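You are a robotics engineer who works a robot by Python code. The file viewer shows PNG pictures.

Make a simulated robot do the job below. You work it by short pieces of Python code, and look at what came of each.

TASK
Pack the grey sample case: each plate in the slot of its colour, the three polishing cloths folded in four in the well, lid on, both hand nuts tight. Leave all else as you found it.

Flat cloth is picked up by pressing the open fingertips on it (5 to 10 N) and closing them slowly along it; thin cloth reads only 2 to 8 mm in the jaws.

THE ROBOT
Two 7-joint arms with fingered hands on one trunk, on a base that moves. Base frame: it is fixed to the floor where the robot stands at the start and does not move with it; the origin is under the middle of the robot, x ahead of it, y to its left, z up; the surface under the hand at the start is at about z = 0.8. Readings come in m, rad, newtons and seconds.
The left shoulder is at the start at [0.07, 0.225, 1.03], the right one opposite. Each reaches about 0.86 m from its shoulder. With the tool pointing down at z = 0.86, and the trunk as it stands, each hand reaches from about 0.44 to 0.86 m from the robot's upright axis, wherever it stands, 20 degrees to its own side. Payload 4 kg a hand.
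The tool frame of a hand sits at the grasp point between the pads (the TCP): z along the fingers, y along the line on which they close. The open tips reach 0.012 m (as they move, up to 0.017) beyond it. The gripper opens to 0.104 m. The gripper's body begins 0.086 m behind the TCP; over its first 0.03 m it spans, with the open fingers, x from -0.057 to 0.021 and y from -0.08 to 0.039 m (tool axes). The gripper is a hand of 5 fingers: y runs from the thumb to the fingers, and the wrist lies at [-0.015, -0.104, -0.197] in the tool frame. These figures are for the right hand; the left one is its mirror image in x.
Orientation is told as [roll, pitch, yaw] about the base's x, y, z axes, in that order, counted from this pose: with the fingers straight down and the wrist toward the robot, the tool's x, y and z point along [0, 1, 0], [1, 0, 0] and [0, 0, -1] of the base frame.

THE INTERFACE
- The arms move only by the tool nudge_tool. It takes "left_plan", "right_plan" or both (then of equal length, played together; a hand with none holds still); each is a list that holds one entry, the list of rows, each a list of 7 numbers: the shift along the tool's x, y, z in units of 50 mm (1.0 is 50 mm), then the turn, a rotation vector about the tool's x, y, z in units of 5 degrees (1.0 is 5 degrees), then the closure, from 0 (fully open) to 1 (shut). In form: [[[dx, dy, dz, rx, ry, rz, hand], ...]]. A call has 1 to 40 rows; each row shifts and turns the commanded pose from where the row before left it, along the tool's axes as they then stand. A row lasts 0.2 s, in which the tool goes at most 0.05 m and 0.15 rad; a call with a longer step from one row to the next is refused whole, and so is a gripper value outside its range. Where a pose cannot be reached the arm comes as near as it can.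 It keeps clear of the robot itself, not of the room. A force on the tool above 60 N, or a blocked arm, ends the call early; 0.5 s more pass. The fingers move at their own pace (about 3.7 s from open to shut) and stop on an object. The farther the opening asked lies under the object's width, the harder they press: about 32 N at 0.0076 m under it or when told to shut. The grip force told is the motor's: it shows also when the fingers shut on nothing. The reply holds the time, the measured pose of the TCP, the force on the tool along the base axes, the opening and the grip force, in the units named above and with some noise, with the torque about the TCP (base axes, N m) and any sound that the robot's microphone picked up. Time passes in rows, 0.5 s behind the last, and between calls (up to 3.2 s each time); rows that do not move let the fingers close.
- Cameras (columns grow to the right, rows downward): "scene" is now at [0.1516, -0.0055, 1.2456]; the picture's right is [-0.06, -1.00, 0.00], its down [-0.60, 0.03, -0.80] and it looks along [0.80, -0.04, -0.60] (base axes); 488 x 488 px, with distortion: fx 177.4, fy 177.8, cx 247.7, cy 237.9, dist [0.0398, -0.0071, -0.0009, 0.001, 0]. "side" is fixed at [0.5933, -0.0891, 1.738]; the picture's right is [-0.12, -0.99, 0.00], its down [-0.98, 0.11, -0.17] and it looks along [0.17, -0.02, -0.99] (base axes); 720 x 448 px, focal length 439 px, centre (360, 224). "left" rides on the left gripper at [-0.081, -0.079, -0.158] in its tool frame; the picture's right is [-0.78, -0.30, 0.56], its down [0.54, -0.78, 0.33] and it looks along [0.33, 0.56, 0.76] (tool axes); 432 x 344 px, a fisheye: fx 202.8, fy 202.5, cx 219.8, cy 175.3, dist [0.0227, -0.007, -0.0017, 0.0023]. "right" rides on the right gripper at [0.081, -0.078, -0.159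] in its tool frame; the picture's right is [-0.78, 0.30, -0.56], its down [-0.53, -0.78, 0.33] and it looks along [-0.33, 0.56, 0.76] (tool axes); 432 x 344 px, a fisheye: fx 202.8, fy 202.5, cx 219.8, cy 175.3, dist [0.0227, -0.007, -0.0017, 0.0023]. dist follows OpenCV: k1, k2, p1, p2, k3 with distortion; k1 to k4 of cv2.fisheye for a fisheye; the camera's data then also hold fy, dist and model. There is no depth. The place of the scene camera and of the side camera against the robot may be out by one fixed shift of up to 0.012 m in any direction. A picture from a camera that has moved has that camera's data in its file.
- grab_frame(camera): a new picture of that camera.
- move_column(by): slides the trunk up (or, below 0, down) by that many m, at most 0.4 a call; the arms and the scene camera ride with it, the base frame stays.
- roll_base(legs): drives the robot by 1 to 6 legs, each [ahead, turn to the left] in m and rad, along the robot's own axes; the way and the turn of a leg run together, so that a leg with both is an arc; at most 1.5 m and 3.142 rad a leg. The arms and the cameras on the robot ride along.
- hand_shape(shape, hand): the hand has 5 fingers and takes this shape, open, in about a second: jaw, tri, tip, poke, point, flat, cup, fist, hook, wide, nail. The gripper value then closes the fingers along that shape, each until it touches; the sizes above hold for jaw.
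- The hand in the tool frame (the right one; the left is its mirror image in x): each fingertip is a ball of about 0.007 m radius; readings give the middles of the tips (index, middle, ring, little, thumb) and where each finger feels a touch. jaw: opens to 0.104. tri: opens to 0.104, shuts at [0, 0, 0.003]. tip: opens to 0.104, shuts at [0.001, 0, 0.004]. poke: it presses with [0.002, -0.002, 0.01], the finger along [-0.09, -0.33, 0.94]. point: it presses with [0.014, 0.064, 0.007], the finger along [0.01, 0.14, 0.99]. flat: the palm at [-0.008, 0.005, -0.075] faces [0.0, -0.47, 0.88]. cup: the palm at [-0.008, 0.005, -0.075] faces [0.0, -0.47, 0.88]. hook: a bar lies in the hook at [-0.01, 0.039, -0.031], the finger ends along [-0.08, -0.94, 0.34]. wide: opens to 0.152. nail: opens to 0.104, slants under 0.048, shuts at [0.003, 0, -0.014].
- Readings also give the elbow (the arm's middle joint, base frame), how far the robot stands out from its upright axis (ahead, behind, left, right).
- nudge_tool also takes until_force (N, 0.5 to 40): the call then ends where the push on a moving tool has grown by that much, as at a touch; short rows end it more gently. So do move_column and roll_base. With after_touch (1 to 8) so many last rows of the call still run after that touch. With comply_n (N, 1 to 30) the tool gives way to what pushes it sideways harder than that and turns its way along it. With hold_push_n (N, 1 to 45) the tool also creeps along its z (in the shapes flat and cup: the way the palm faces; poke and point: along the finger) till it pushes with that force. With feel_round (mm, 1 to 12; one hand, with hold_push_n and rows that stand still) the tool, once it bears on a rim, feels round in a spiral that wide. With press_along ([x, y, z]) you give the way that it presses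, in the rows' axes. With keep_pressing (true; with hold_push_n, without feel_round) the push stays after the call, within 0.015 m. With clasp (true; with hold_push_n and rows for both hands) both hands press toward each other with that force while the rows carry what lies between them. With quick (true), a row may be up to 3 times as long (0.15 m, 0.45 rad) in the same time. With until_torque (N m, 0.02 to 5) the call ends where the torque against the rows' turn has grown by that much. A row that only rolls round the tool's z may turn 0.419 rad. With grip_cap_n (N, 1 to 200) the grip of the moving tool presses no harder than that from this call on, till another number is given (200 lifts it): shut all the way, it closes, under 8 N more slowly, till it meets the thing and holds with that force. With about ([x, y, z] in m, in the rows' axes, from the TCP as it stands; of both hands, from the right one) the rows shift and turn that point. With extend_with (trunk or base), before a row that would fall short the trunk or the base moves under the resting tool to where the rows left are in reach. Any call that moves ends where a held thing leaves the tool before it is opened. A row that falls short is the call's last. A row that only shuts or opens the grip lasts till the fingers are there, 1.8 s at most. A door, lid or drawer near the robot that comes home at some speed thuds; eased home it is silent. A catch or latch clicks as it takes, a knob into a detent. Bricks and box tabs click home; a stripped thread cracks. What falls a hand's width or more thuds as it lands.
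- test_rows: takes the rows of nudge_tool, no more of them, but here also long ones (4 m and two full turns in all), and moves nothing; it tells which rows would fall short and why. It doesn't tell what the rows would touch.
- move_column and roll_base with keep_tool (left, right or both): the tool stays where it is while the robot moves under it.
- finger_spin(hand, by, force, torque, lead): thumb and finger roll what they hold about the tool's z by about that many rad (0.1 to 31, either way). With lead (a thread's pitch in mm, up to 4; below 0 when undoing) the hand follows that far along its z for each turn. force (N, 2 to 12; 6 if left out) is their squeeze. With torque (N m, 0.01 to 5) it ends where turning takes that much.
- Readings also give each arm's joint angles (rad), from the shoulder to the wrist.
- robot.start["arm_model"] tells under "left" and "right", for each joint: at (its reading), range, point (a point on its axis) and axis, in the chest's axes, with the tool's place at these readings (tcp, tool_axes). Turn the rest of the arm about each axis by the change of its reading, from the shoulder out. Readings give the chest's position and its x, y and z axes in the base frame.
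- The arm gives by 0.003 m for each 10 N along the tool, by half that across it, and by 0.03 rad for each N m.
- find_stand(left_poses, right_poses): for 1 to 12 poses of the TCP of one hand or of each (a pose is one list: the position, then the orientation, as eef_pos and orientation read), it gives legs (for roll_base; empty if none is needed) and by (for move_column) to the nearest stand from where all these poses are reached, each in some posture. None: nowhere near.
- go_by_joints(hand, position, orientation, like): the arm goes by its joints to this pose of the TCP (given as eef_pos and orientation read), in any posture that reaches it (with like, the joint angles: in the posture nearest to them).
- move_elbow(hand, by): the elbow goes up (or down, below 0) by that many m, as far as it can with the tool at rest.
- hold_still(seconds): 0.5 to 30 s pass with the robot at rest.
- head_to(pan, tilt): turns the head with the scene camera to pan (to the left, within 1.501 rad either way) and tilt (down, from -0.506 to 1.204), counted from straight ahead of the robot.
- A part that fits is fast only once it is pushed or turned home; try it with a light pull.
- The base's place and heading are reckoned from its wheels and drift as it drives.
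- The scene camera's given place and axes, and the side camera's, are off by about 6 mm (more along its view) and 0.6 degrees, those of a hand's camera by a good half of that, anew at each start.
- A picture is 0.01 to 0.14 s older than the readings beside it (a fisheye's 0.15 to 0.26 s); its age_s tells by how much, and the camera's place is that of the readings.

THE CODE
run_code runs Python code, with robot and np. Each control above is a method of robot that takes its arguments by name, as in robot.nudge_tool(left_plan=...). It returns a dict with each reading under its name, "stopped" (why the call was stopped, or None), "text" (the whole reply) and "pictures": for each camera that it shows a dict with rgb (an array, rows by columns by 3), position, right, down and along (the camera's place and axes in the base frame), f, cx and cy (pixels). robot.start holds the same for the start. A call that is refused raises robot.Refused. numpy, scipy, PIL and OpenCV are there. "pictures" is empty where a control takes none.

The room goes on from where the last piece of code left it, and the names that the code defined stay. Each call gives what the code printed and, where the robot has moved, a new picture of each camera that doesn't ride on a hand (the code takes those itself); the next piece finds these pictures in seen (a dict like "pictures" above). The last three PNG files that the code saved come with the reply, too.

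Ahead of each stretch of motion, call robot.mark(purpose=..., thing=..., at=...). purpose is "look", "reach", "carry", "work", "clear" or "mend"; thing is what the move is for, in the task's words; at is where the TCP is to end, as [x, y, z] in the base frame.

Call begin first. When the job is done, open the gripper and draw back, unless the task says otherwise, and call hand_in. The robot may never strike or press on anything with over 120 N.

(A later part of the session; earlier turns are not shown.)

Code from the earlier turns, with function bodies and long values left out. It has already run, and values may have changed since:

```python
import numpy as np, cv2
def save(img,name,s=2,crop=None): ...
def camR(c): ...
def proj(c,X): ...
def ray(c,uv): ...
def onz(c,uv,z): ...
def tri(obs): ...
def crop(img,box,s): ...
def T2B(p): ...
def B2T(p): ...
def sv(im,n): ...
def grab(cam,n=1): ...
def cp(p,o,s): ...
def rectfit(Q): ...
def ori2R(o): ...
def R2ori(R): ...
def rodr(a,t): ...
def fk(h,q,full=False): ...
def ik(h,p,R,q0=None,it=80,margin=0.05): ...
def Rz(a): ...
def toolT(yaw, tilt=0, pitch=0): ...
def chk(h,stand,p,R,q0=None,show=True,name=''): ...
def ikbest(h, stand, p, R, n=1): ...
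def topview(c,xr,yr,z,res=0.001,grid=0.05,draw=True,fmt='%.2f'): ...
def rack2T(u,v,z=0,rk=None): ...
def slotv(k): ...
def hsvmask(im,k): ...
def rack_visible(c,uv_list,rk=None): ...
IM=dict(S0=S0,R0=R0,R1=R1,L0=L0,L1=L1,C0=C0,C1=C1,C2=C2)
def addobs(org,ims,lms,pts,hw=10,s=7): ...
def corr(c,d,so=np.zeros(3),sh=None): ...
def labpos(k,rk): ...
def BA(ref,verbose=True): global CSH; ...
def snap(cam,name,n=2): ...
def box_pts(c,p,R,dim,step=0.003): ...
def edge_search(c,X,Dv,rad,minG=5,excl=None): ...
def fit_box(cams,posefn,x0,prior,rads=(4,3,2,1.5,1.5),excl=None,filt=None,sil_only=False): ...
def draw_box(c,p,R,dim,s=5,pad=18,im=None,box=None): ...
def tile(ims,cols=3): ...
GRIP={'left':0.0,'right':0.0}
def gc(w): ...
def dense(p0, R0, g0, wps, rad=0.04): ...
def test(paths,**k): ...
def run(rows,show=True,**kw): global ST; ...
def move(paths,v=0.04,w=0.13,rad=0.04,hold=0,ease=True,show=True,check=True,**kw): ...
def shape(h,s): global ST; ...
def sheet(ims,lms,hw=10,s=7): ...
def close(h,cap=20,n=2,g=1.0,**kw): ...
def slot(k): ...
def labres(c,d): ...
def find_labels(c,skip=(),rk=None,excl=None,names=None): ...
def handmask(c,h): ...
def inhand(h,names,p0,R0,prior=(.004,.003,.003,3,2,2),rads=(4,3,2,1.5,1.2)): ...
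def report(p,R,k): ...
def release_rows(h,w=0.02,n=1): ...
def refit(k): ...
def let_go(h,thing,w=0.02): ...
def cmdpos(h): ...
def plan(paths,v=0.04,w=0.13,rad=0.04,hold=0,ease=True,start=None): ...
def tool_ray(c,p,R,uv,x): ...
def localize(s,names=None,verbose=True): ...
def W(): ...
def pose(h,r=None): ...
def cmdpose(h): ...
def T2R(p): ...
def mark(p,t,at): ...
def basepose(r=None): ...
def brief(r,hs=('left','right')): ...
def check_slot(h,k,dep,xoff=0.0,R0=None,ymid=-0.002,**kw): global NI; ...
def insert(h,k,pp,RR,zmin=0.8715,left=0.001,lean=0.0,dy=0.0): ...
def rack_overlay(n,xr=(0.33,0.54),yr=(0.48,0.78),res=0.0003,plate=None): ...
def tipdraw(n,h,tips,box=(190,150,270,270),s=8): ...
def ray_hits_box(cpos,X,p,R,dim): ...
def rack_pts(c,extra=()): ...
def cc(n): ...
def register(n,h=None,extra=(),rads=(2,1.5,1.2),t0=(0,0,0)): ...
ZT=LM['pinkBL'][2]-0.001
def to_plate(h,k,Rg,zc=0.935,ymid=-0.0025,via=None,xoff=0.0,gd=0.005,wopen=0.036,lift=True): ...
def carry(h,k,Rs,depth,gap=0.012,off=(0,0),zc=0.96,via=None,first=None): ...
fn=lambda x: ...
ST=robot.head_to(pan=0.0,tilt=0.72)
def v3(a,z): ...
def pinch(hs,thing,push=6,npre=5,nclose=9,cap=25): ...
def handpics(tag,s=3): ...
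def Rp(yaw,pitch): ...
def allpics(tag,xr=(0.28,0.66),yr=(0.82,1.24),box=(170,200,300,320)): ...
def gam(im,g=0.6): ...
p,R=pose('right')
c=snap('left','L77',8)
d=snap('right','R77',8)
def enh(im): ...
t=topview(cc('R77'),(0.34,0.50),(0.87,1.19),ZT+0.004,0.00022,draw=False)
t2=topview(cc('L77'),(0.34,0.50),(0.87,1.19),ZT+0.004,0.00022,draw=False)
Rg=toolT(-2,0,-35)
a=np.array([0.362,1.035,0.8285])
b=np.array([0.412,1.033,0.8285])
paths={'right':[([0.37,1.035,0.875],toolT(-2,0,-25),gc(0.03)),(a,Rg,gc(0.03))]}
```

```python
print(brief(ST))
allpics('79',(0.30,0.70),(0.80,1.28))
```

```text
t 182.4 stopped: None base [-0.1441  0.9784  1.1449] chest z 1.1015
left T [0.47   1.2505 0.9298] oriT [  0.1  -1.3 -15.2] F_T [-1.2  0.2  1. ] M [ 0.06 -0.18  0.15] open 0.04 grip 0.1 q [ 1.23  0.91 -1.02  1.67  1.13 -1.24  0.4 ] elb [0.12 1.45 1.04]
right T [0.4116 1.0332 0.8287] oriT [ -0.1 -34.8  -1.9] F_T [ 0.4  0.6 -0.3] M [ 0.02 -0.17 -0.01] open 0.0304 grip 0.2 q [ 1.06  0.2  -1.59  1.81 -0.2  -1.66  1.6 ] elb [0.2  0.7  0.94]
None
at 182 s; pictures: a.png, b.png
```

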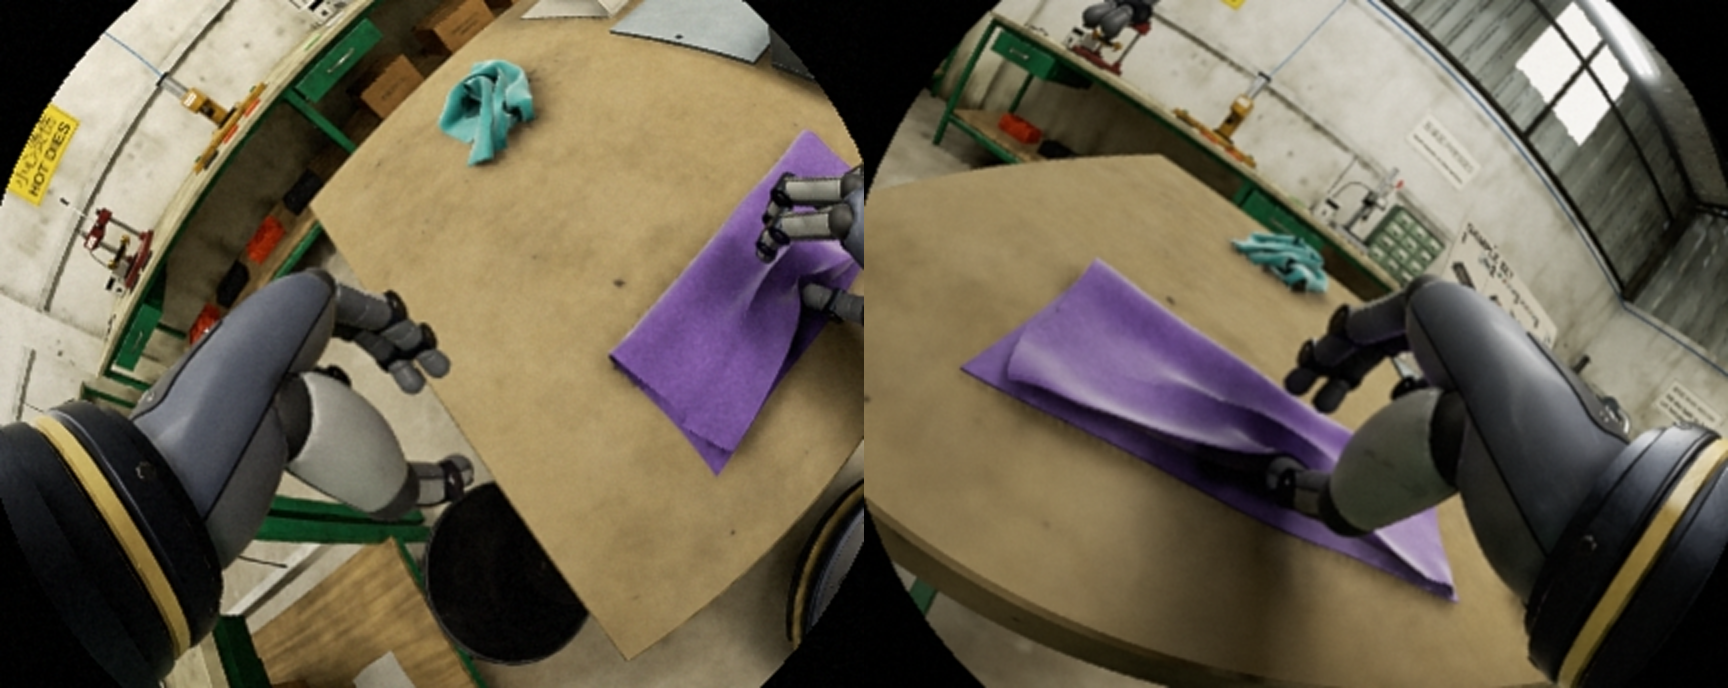

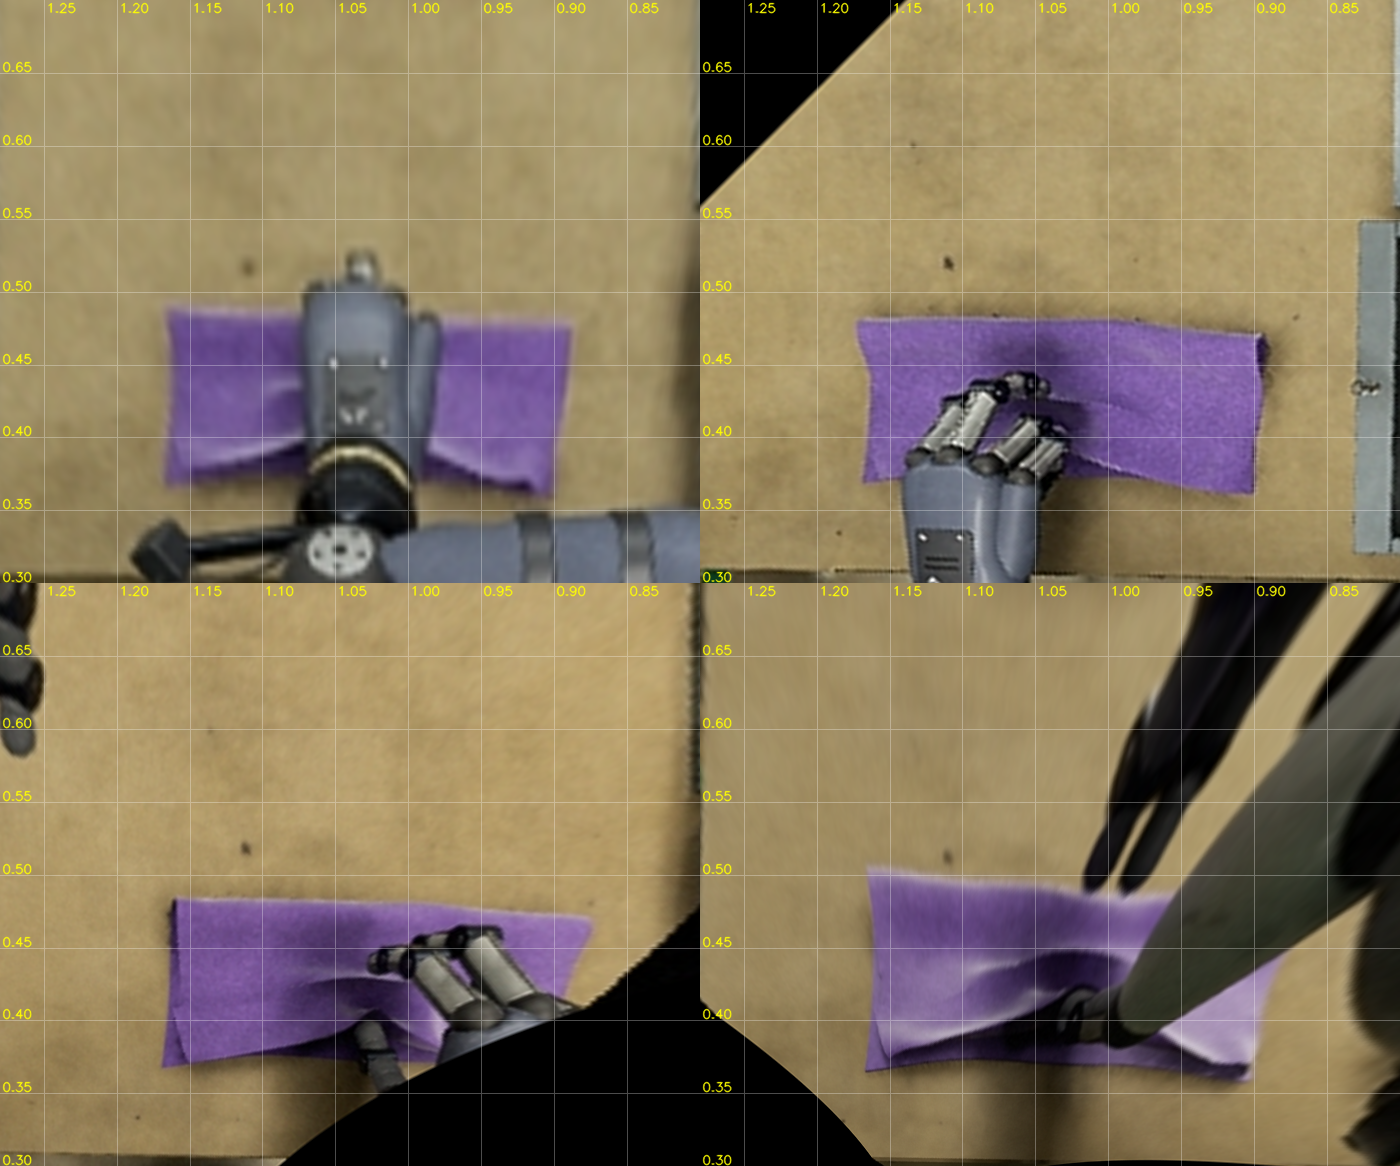

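```python
print(ST['right_fingertips'])
print([k for k in ST.keys()])
p,R=pose('right'); print(p,R)
tips=np.array(ST['right_fingertips']) if not isinstance(ST['right_fingertips'],dict) else np.array(list(ST['right_fingertips'].values()))
print((p+tips@R.T).round(4))
a=crop(IM['L79']['rgb'],(290,50,432,250),5); b=crop(IM['R79']['rgb'],(30,110,310,310),5)
sv(np.hstack([gam(a,0.7),gam(b,0.7)]),'a.png')
print(ST['text'][-900:])
```

```text
[[0.0091, 0.0223, 0.0034], [-0.0091, 0.0227, 0.0037], [-0.0248, -0.0074, -0.0555], [-0.0371, -0.0081, -0.0617], [0.0, -0.0233, 0.0039]]
['stopped', 'text', 'clock', 'left_eef_pos', 'left_orientation', 'left_wrist_force', 'left_moment', 'left_opening', 'left_grasp_force', 'left_shape', 'left_fingertips', 'left_joint angles', 'left_elbow', 'right_eef_pos', 'right_orientation', 'right_wrist_force', 'right_moment', 'right_opening', 'right_grasp_force', 'right_shape', 'right_fingertips', 'right_joint angles', 'right_elbow', "right joints allow a turn about the tool's z of", 'trunk travel left (down, up)', 'robot x, y, heading', 'stands out', 'chest position', 'chest axes', 'head pan, tilt', 'stops so far', 'pictures']
[0.4116 1.0332 0.8287] [[ 0.0352  0.8209  0.57  ]
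 [ 0.9994 -0.0279 -0.0214]
 [-0.0016  0.5704 -0.8214]]
[[0.4322 1.0416 0.8386]
 [0.432  1.0234 0.8386]
 [0.373  1.0098 0.8701]
 [0.3685 0.9977 0.8748]
 [0.3947 1.0338 0.8122]]
9, 1.131, -1.241, 0.396]
left_elbow: [1.213, 0.801, 1.04]
right_eef_pos: [1.0537, 0.3104, 0.8287]
right_orientation: [-0.002, -0.607, -0.948]
right_wrist_force: [0.7, 0.1, -0.3]
right_moment: [-0.12, -0.12, -0.01]
right_opening: 0.0304
right_grasp_force: 0.2
right_shape: tri
right_fingertips: [[0.0091, 0.0223, 0.0034], [-0.0091, 0.0227, 0.0037], [-0.0248, -0.0074, -0.0555], [-0.0371, -0.0081, -0.0617], [0.0, -0.0233, 0.0039]]
right_joint angles: [1.061, 0.204, -1.59, 1.806, -0.195, -1.66, 1.6]
right_elbow: [0.68, 0.273, 0.941]
right joints allow a turn about the tool's z of: [1.047, -1.92]
trunk travel left (down, up): [-0.597, 0.343]
robot x, y, heading: [0.671, 0.717, -0.894]
stands out: [0.69, 0.27, 0.55, 0.32]
chest position: [0.6697, 0.7204, 1.1015]
chest axes: [[0.6269, -0.7791, -0.0002], [0.7791, 0.6269, -0.0002], [0.0002, 0.0, 1.0]]
head pan, tilt: [-0.002, 0.723]
stops so far: 2
at 182 s; pictures: none, as the robot has not moved
```

View a.png

```text
The path a.png is not an absolute path, it should start with `/`. Maybe you meant /a.png?
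```

```python
import os; print(os.getcwd())
a=crop(IM['L79']['rgb'],(290,50,432,250),5); b=crop(IM['R79']['rgb'],(30,110,310,310),5)
print(a.shape,b.shape)
sv(np.hstack([gam(a,0.7),gam(b,0.7)])[::1,:1800],'c.png')
```

```text
/workdir/runs/start0
(1000, 710, 3) (1000, 1400, 3)
at 182 s; pictures: c.png
```

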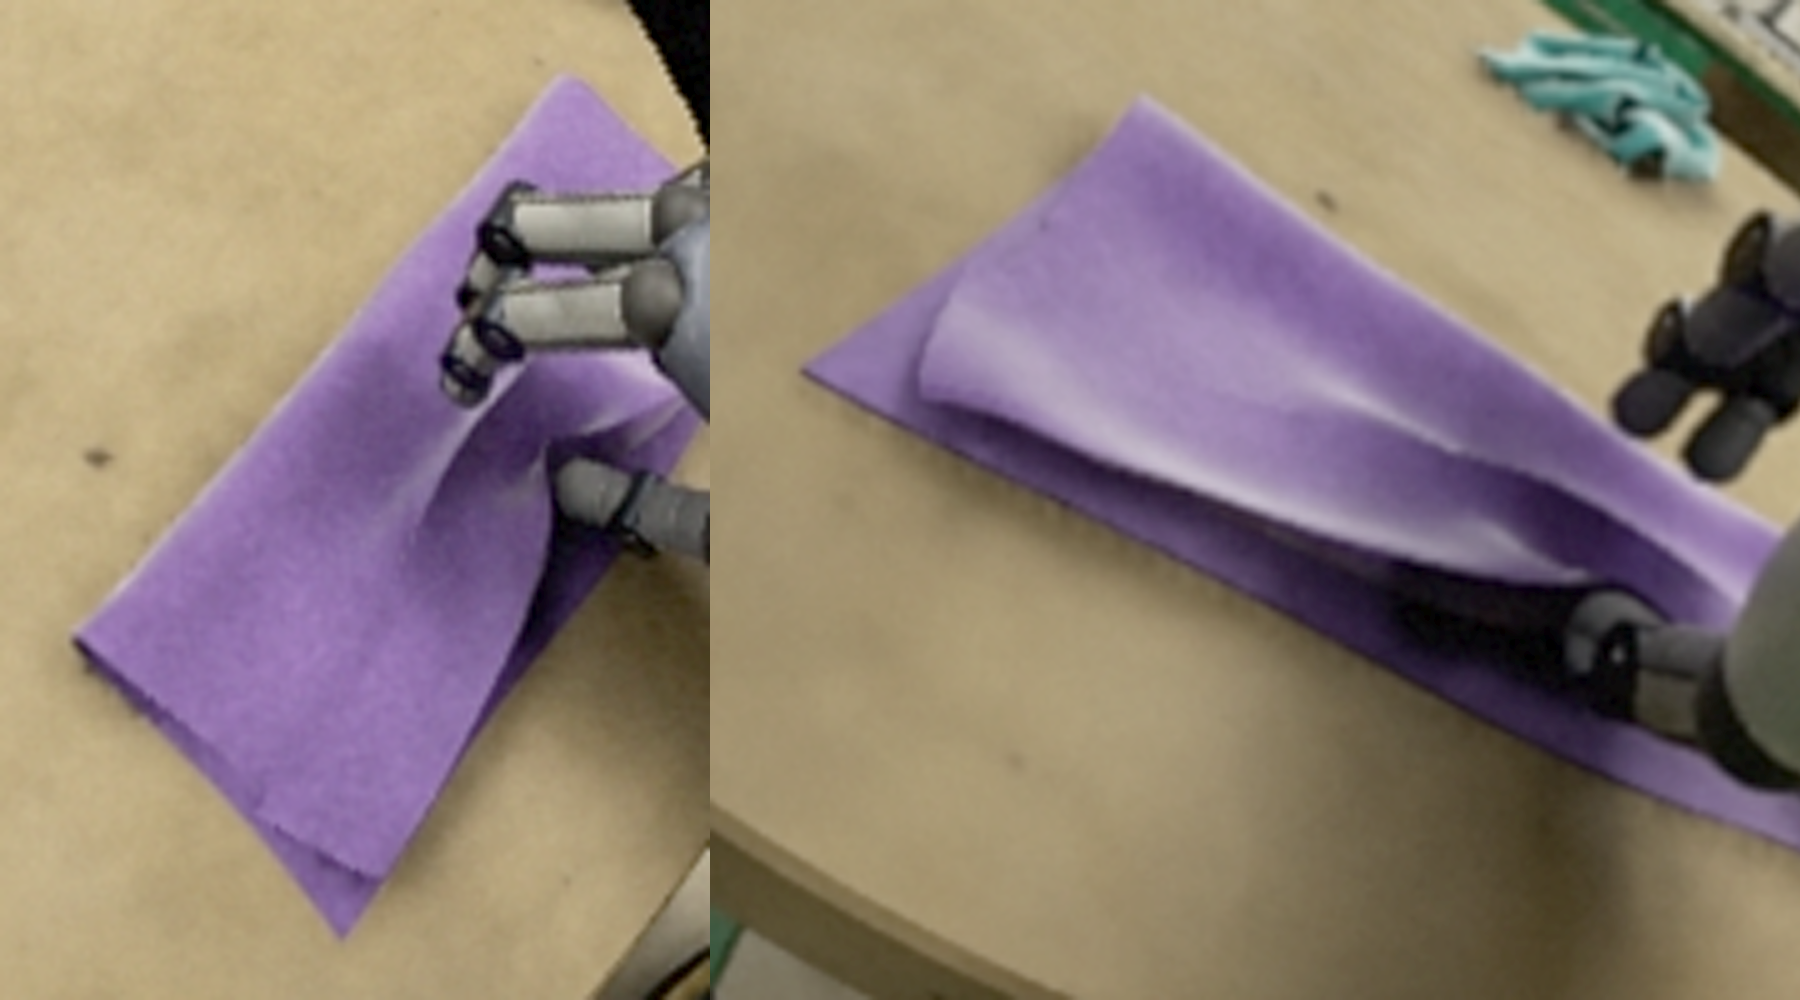

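```python
def rayT(name,uv):
    c=cc(name); d=ray(c,np.array(uv,float)); o=c['position']
    o2=B2T(o); d2=B2T(o+d)-o2
    return o2,d2
def onY(name,uv,Y):
    o,d=rayT(name,uv); return o+d*(Y-o[1])/d[1]
for nm,uv in [('L79',(396,120)),('L79',(399.6,140)),('L79',(403,146)),('R79',(205,224.4)),('R79',(194,204)),('R79',(180,200.5)),('R79',(211,235))]:
    print(nm,uv,[onY(nm,uv,Y).round(4).tolist() for Y in (1.03,1.045,1.06)])
for nm in ('L79','R79'):
    print(nm,proj(cc(nm),T2B(p+tips@R.T)).round(1).tolist())
```

```text
Traceback (most recent call last):
  File "code83", line 8, in <module>
    print(nm,uv,[onY(nm,uv,Y).round(4).tolist() for Y in (1.03,1.045,1.06)])
                 ~~~^^^^^^^^^
  File "code83", line 6, in onY
    o,d=rayT(name,uv); return o+d*(Y-o[1])/d[1]
                                           ~^^^
IndexError: index 1 is out of bounds for axis 0 with size 1
at 182 s; pictures: none, as the robot has not moved
```

```python
def rayT(name,uv):
    c=cc(name); d=np.ravel(ray(c,np.array(uv,float))); o=np.array(c['position'])
    o2=np.ravel(B2T(o)); d2=np.ravel(B2T(o+d))-o2
    return o2,d2
def pT(name,P): return proj(cc(name),T2B(np.atleast_2d(np.array(P,float))))
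def onZ(name,uv,z):
    o,d=rayT(name,uv); return o+d*(z-o[2])/d[2]
for nm,uv in [('L79',(396,120)),('L79',(399.6,140)),('L79',(403,146)),('R79',(205,224.4)),('R79',(194,204)),('R79',(180,200.5)),('R79',(211,235))]:
    print(nm,uv,[onY(nm,uv,Y).round(4).tolist() for Y in (1.03,1.045,1.06)])
for nm in ('L79','R79'):
    print(nm,pT(nm,p+tips@R.T).round(1).tolist())
```

```text
L79 (396, 120) [[0.4181, 1.03, 0.8527], [0.4133, 1.045, 0.8742], [0.4085, 1.06, 0.8958]]
L79 (399.6, 140) [[0.4055, 1.03, 0.8159], [0.4019, 1.045, 0.8408], [0.3983, 1.06, 0.8658]]
L79 (403, 146) [[0.3977, 1.03, 0.8078], [0.3948, 1.045, 0.8335], [0.3919, 1.06, 0.8592]]
R79 (205, 224.4) [[0.422, 1.03, 0.8056], [0.3949, 1.045, 0.8242], [0.3679, 1.06, 0.8427]]
R79 (194, 204) [[0.4814, 1.03, 0.7853], [0.4442, 1.045, 0.8073], [0.407, 1.06, 0.8294]]
R79 (180, 200.5) [[0.5375, 1.03, 0.7444], [0.4907, 1.045, 0.7735], [0.4439, 1.06, 0.8025]]
R79 (211, 235) [[0.3997, 1.03, 0.8134], [0.3765, 1.045, 0.8306], [0.3533, 1.06, 0.8479]]
L79 [[382.0, 126.5], [388.4, 117.5], [434.7, 120.7], [442.1, 113.7], [404.0, 147.7]]
R79 [[215.0, 191.5], [229.1, 200.2], [279.3, 223.6], [294.9, 229.3], [207.2, 237.9]]
at 182 s; pictures: none, as the robot has not moved
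```

```python
R1=toolT(-2,0,-14)
th=np.array([0.3965,1.0338,0.8122]); p1=th-R1@np.array([0,-0.0255,0.0039])
print(p1, p1+R1@np.array([0,0.025,0.0035]))
p2=p1+[0,0,-0.0035]
mark('mend','purple polishing cloth',p2)
rows=plan({'right':[(p1,R1,gc(0.035))]},v=0.02,w=0.10)
g0=gc(0.035); dz=R1.T@(p2-p1)/0.05/6
rows['right']+=[[*map(float,dz),0,0,0,float(g0+(1-g0)*(i+1)/6)] for i in range(6)]+[[0,0,0,0,0,0,1.0]]*2
run(rows,grip_cap_n=25)
handpics('80') if False else allpics('80',(0.30,0.70),(0.80,1.28))
```

```text
[0.4203 1.033  0.8222] [0.4454 1.0321 0.8248]
t 186.4 stopped: None base [-0.1441  0.9784  1.1449] chest z 1.1022
right T [0.4204 1.0329 0.8182] oriT [ -0.2 -14.2  -2. ] F_T [-0.9  3.1  1.7] M [-0.12 -0.07 -0.08] open 0.0036 grip 24.7 q [ 1.09  0.19 -1.4   1.7   0.22 -1.6   1.43] elb [0.21 0.71 0.96]
  > left_mean force: [-0.57, 0.89, 1.26]
  > right_mean force: [1.78, 2.72, 1.19]
at 186 s; pictures: scene, side, a.png, b.png
```

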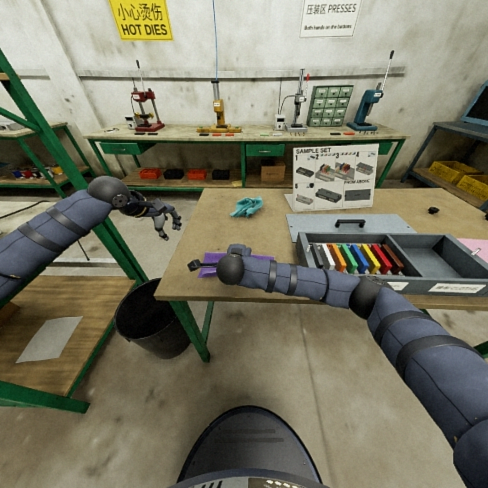

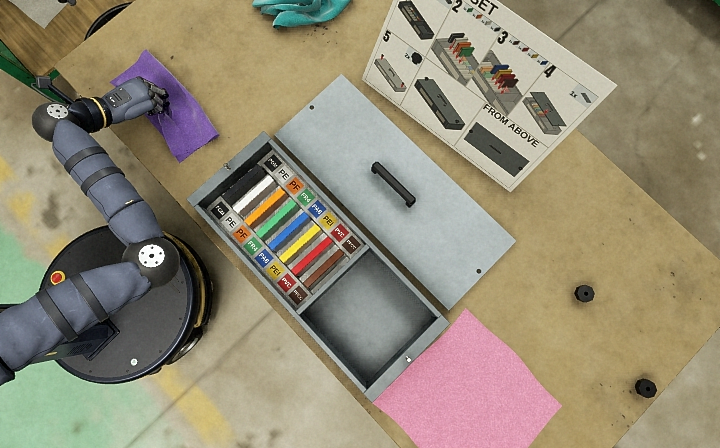

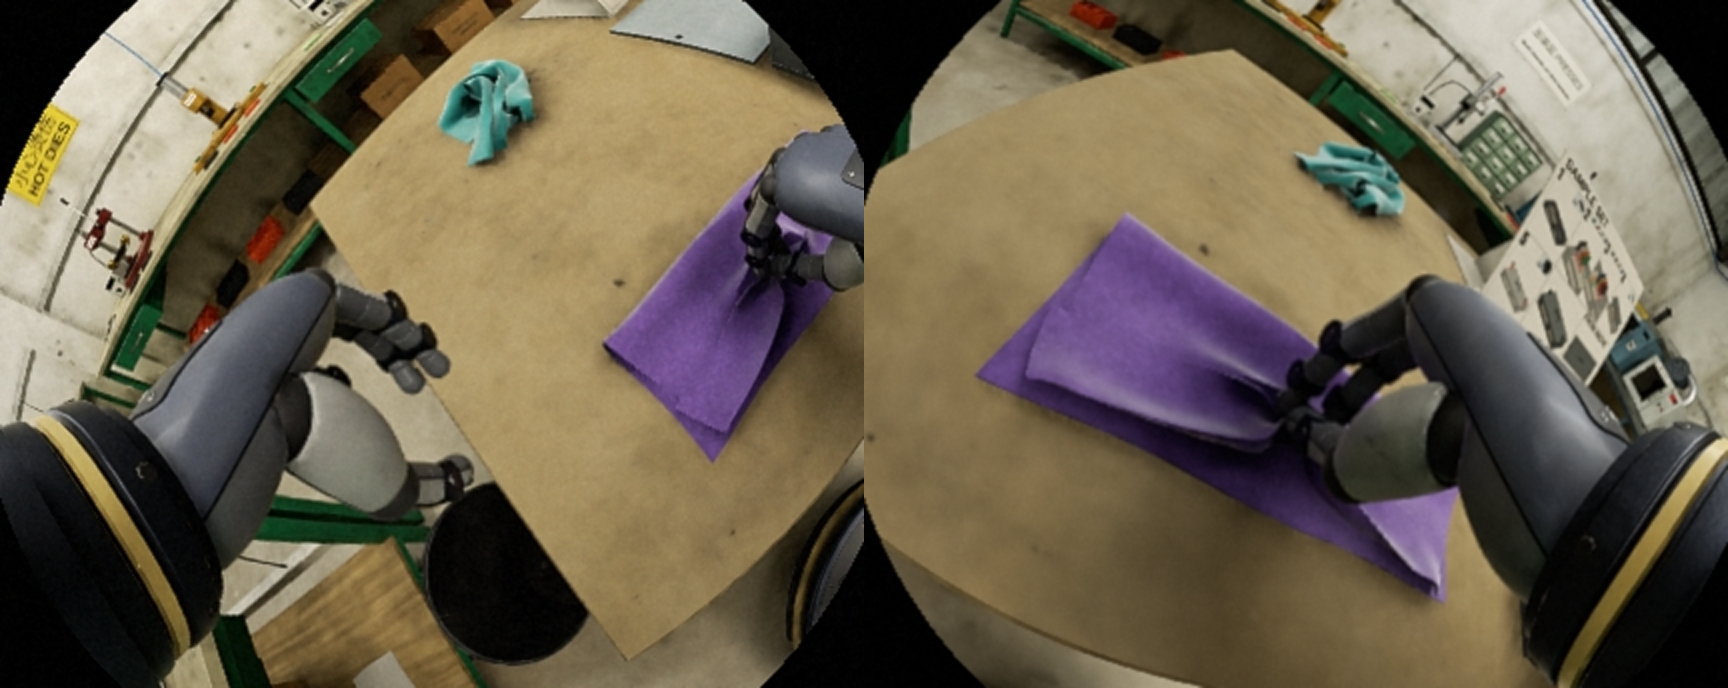

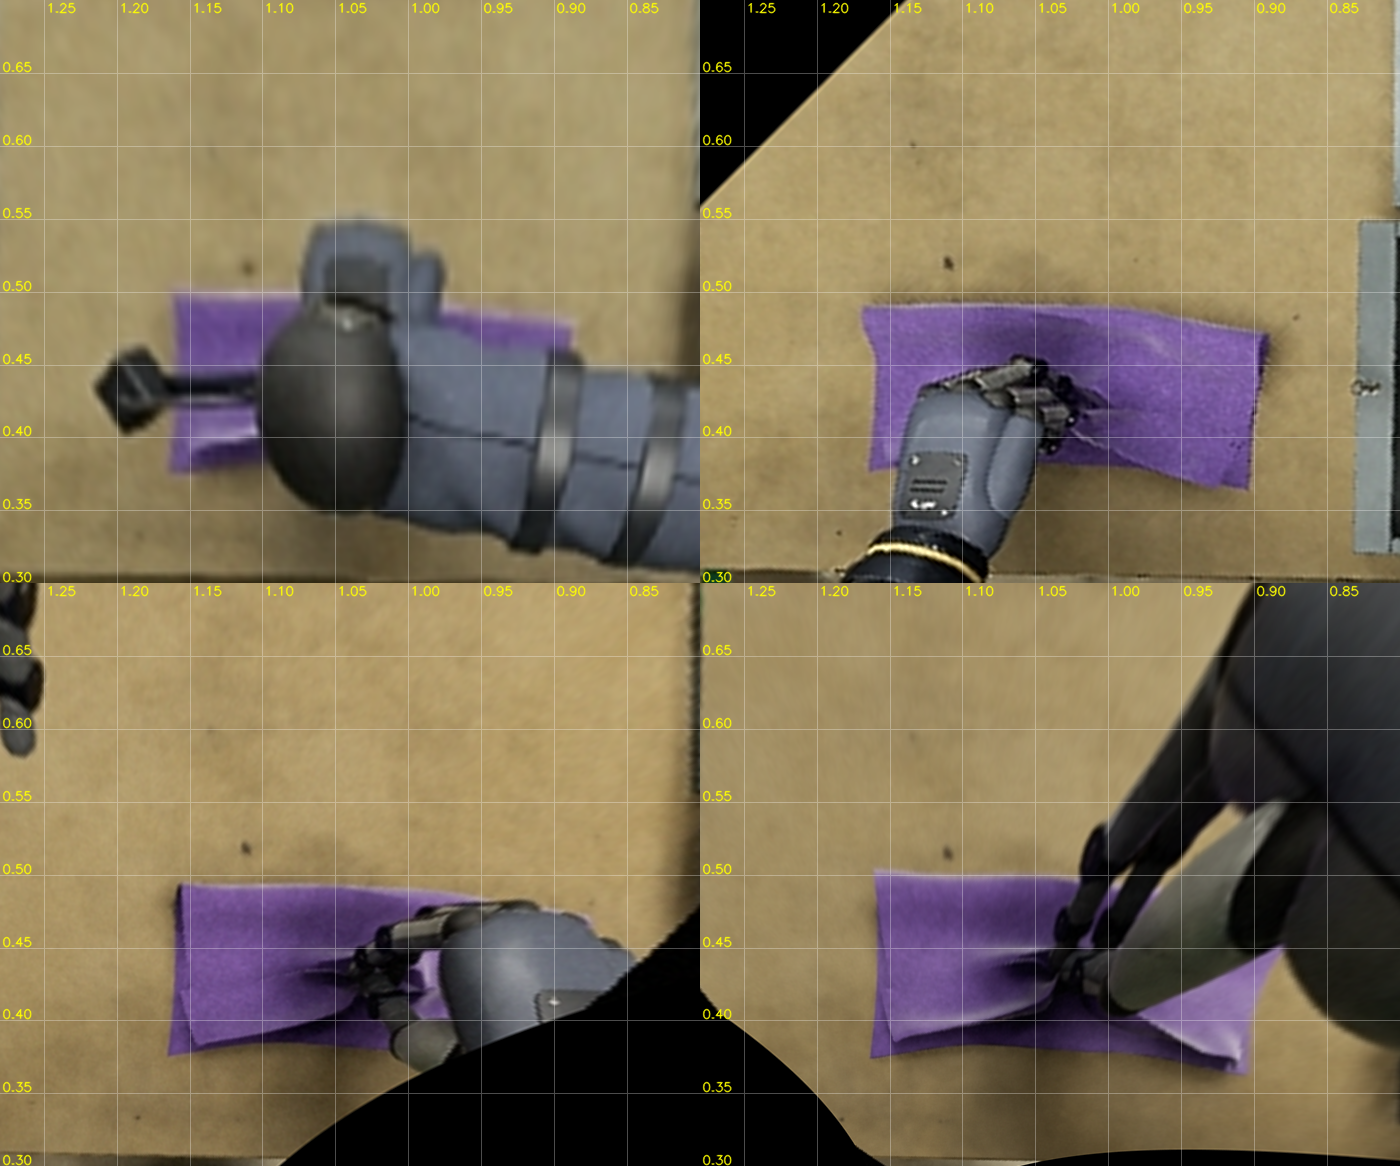

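```python
pa=np.array([0.435,1.033,0.90]); pb=np.array([0.50,1.033,0.965]); 
mark('mend','purple polishing cloth',pb)
move({'right':[(pa,toolT(0,0,-14),None),(pb,toolT(0,0,-14),None)]},v=0.025,hold=2)
allpics('81',(0.30,0.70),(0.80,1.28))
```

```text
t 187.3 stopped: stopped in row 3 (right hand): the held thing left the tool; the commanded pose is now the measured one base [-0.1441  0.9784  1.1449] chest z 1.1024
right T [0.4295 1.0331 0.8665] oriT [ -0.2 -14.1  -0.9] F_T [ 1.   0.8 -1.5] M [ 0.   -0.21 -0.18] open 0.0 grip 25.1 q [ 1.17  0.19 -1.34  1.72  0.31 -1.63  1.36] elb [0.22 0.71 0.98]
at 187 s; pictures: scene, side, a.png, b.png
```

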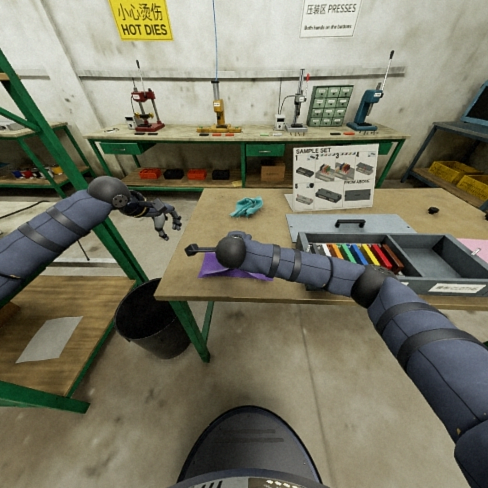

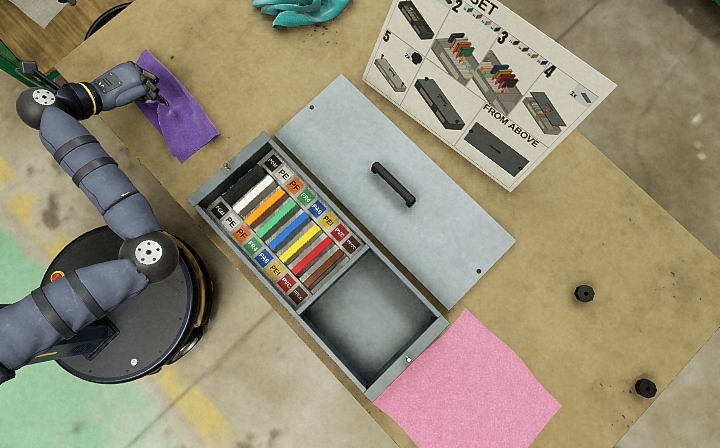

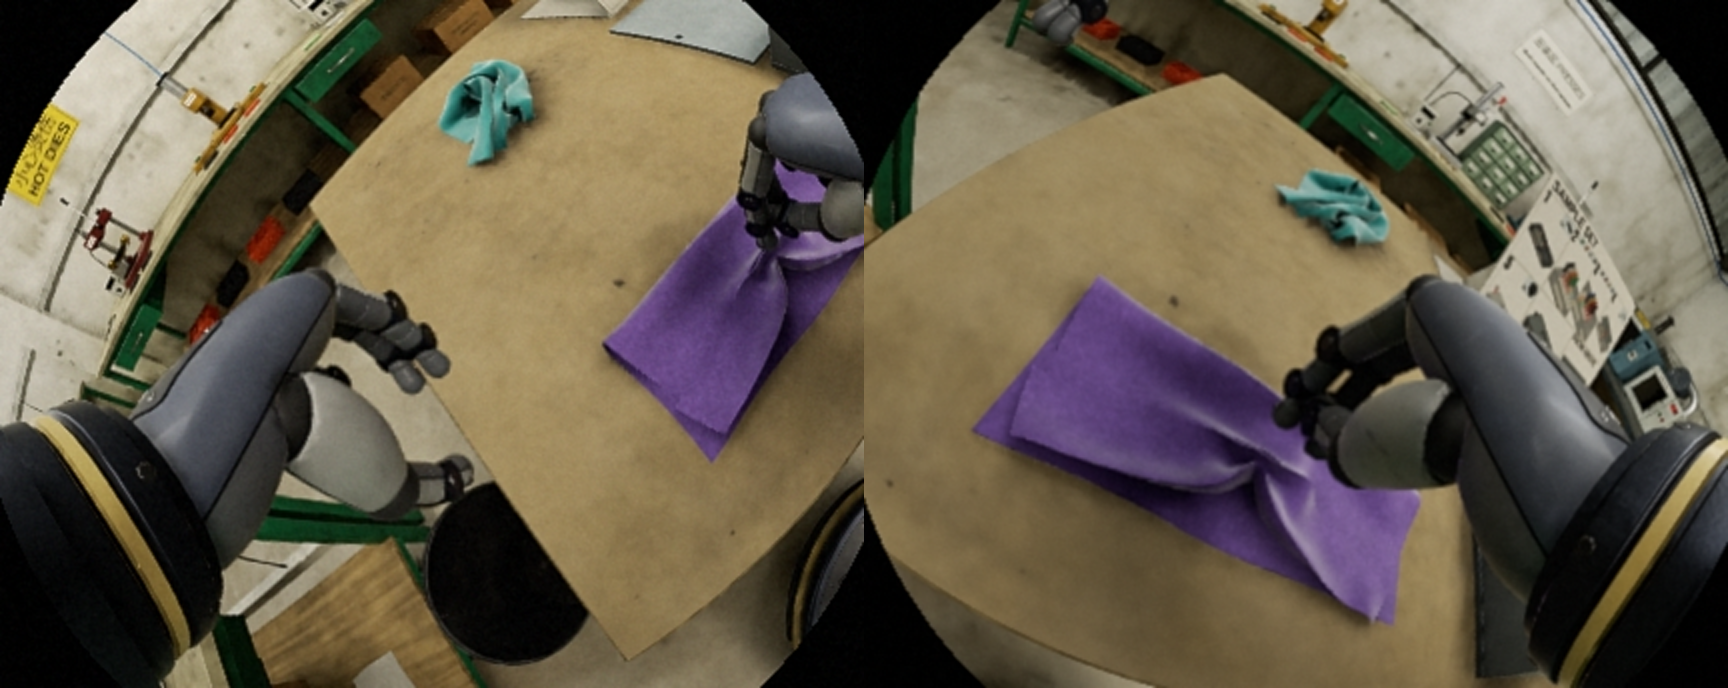

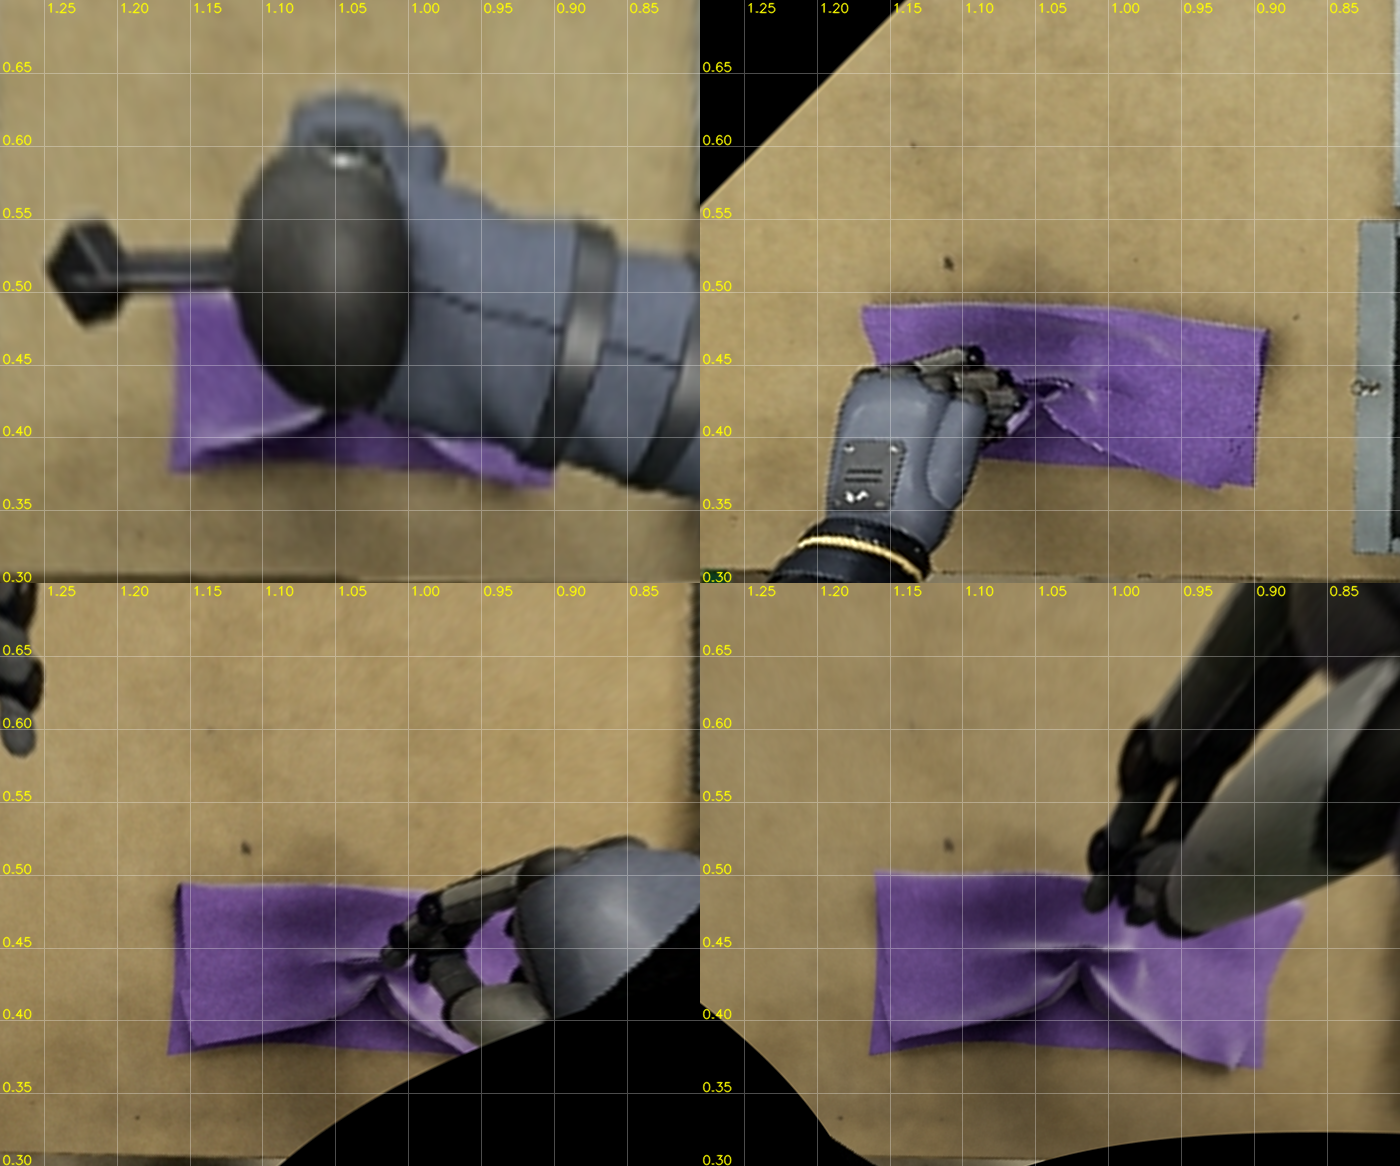

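```python
RL=toolT(-10); RR=toolT(7)
pL=np.array([0.471,1.146,0.825]); pR=np.array([0.457,0.920,0.825])
mark('mend','purple polishing cloth',pR)
move({'left':[(pL+[0,0.01,0.035],RL,gc(0.04)),(pL,RL,gc(0.04))],'right':[(pR+[0,0.01,0.04],RR,gc(0.04)),(pR,RR,gc(0.04))]},v=0.035,rad=0.025,hold=2)
allpics('82',(0.30,0.70),(0.80,1.28))
```

```text
t 189.3 stopped: None base [-0.1441  0.9784  1.1449] chest z 1.102
left T [0.4714 1.1459 0.8249] oriT [ -0.1  -0.1 -10.1] F_T [-0.7  0.1  2. ] M [ 0.03 -0.01  0.23] open 0.04 grip 0.1 q [ 1.09  0.67 -1.14  1.66  0.79 -1.21  0.74] elb [0.15 1.39 0.98]
right T [0.4569 0.9201 0.8244] oriT [0.2 0.1 7. ] F_T [0.9 1.1 1.2] M [-0.12 -0.05 -0.09] open 0.0409 grip 0.0 q [ 1.12  0.48 -1.22  1.68  0.65 -1.38  1.  ] elb [0.19 0.61 0.98]
  > left_mean force: [-0.2, 0.48, 1.89]
  > right_mean force: [1.57, -0.15, 0.89]
at 189 s; pictures: scene, side, a.png, b.png
```

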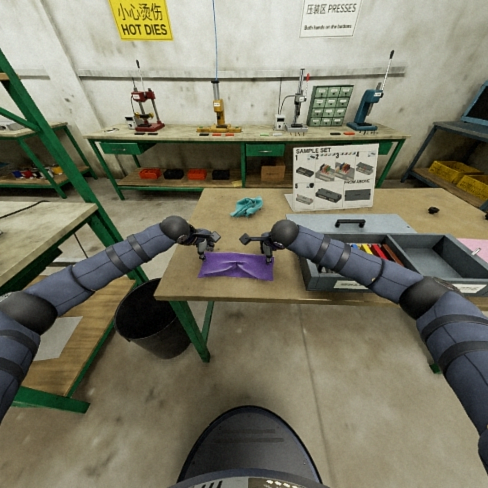

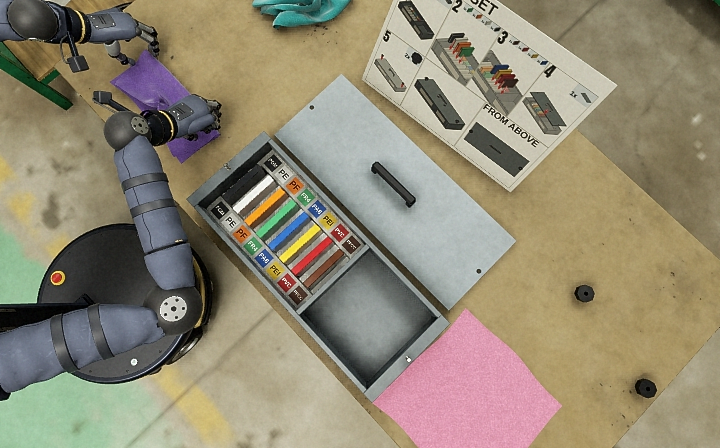

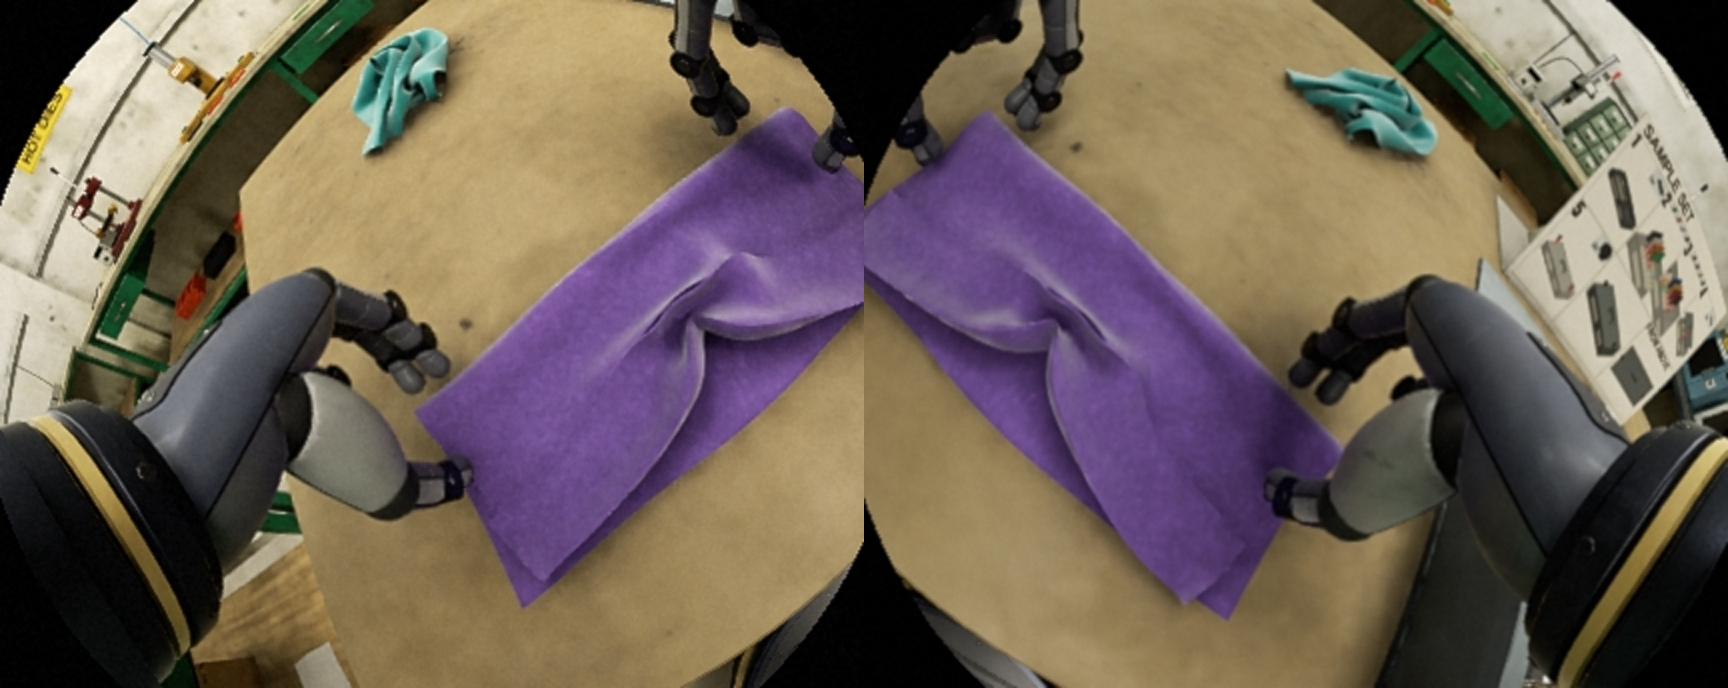

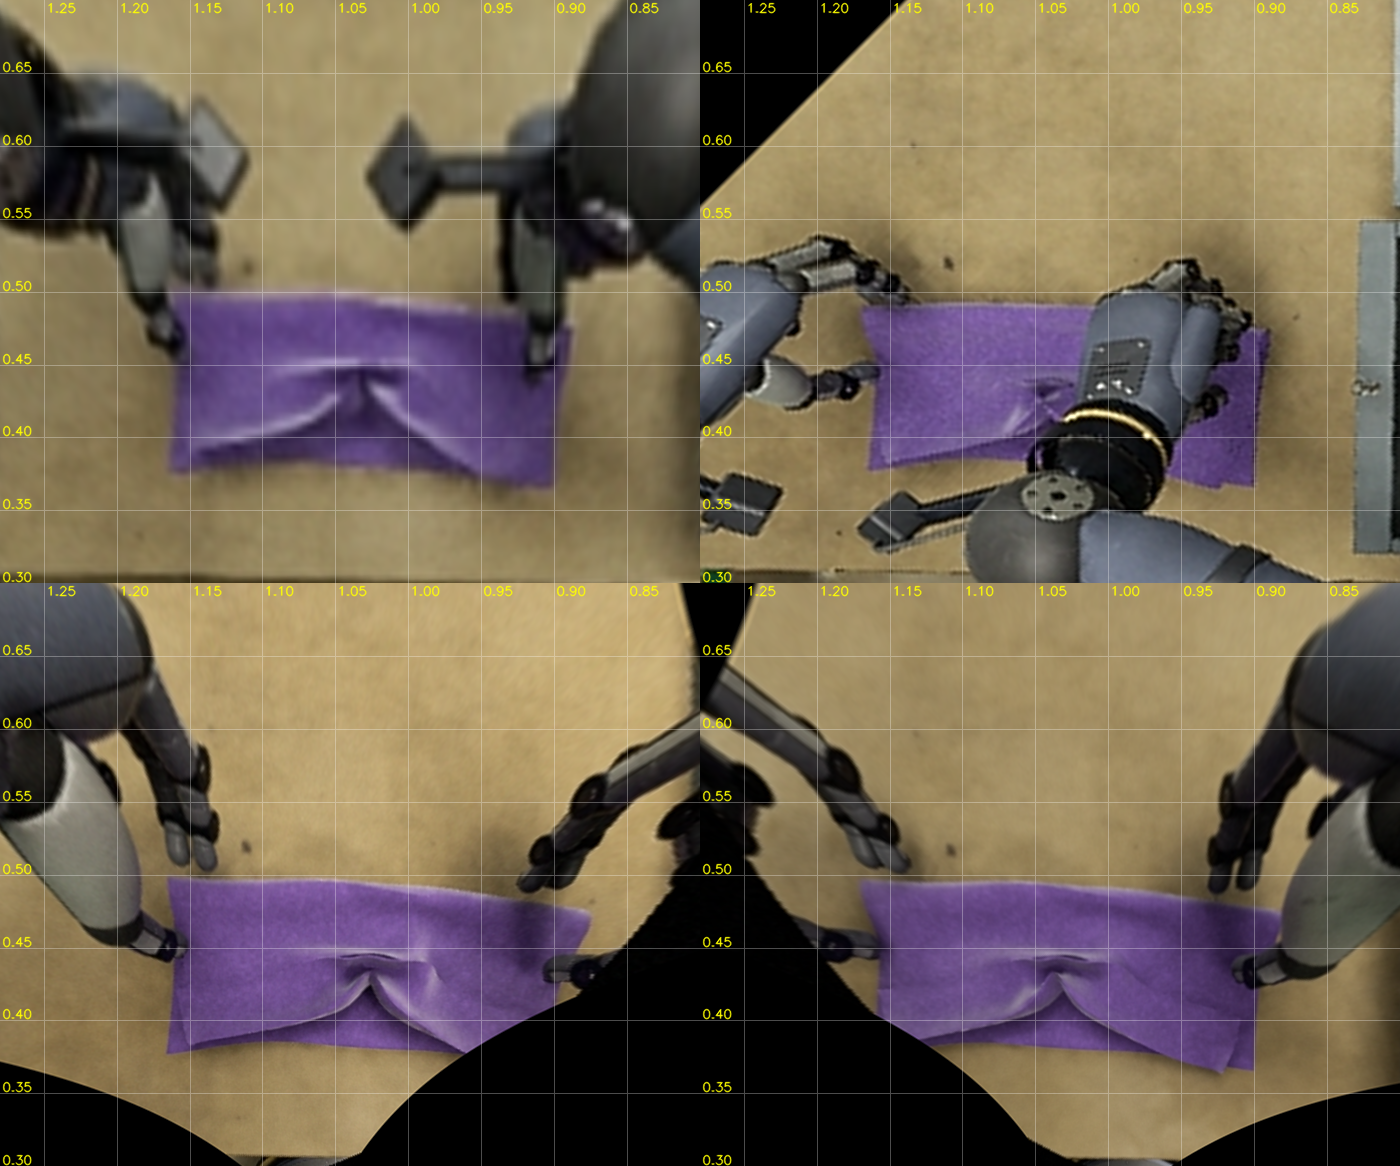

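```python
def pinch2(hs,thing,sh=None,push=6,npre=5,nclose=9,cap=25,adv=None):
    rows={}
    for h in hs:
        g0=GRIP[h]; R=cmdpose(h)[1]; s=np.zeros(3) if not sh or h not in sh else R.T@np.array(sh[h],float)/0.05
        a=np.zeros(3) if not adv or h not in adv else R.T@np.array(adv[h],float)/0.05/nclose
        rows[h]=[[*map(float,s),0,0,0,g0]]+[[0,0,0,0,0,0,g0]]*(npre-1)+[[*map(float,a),0,0,0,float(g0+(1-g0)*(i+1)/nclose)] for i in range(nclose)]+[[0,0,0,0,0,0,1.0]]
    q=pose(hs[-1])[0]; q[2]=0.813
    mark('work',thing,q); run(rows,hold_push_n=push,grip_cap_n=cap)
pinch2(['left','right'],'purple polishing cloth',sh={'left':(0,-0.007,-0.003),'right':(0,0.001,-0.003)})
allpics('83',(0.30,0.70),(0.80,1.28))
```

```text
t 192.2 stopped: stopped in row 7 (right hand): the held thing left the tool; the commanded pose is now the measured one base [-0.144   0.9784  1.1449] chest z 1.1019
left T [0.4714 1.1395 0.8128] oriT [ -0.1  -0.1 -10.1] F_T [-1.4 -0.6  2.9] M [ 0.03 -0.05  0.26] open 0.0161 grip 3.2 q [ 1.08  0.65 -1.15  1.65  0.76 -1.2   0.75] elb [0.15 1.39 0.98]
right T [0.4581 0.9224 0.8128] oriT [ 0.3 -0.3  7. ] F_T [2.6 1.7 3.6] M [ 0.    0.05 -0.14] open 0.0354 grip 0.1 q [ 1.1   0.48 -1.22  1.67  0.62 -1.35  1.01] elb [0.19 0.62 0.97]
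  > left_mean force: [-0.6, 0.59, 1.94]
  > right_mean force: [1.61, -0.15, 1.43]
at 192 s; pictures: scene, side, a.png, b.png
```

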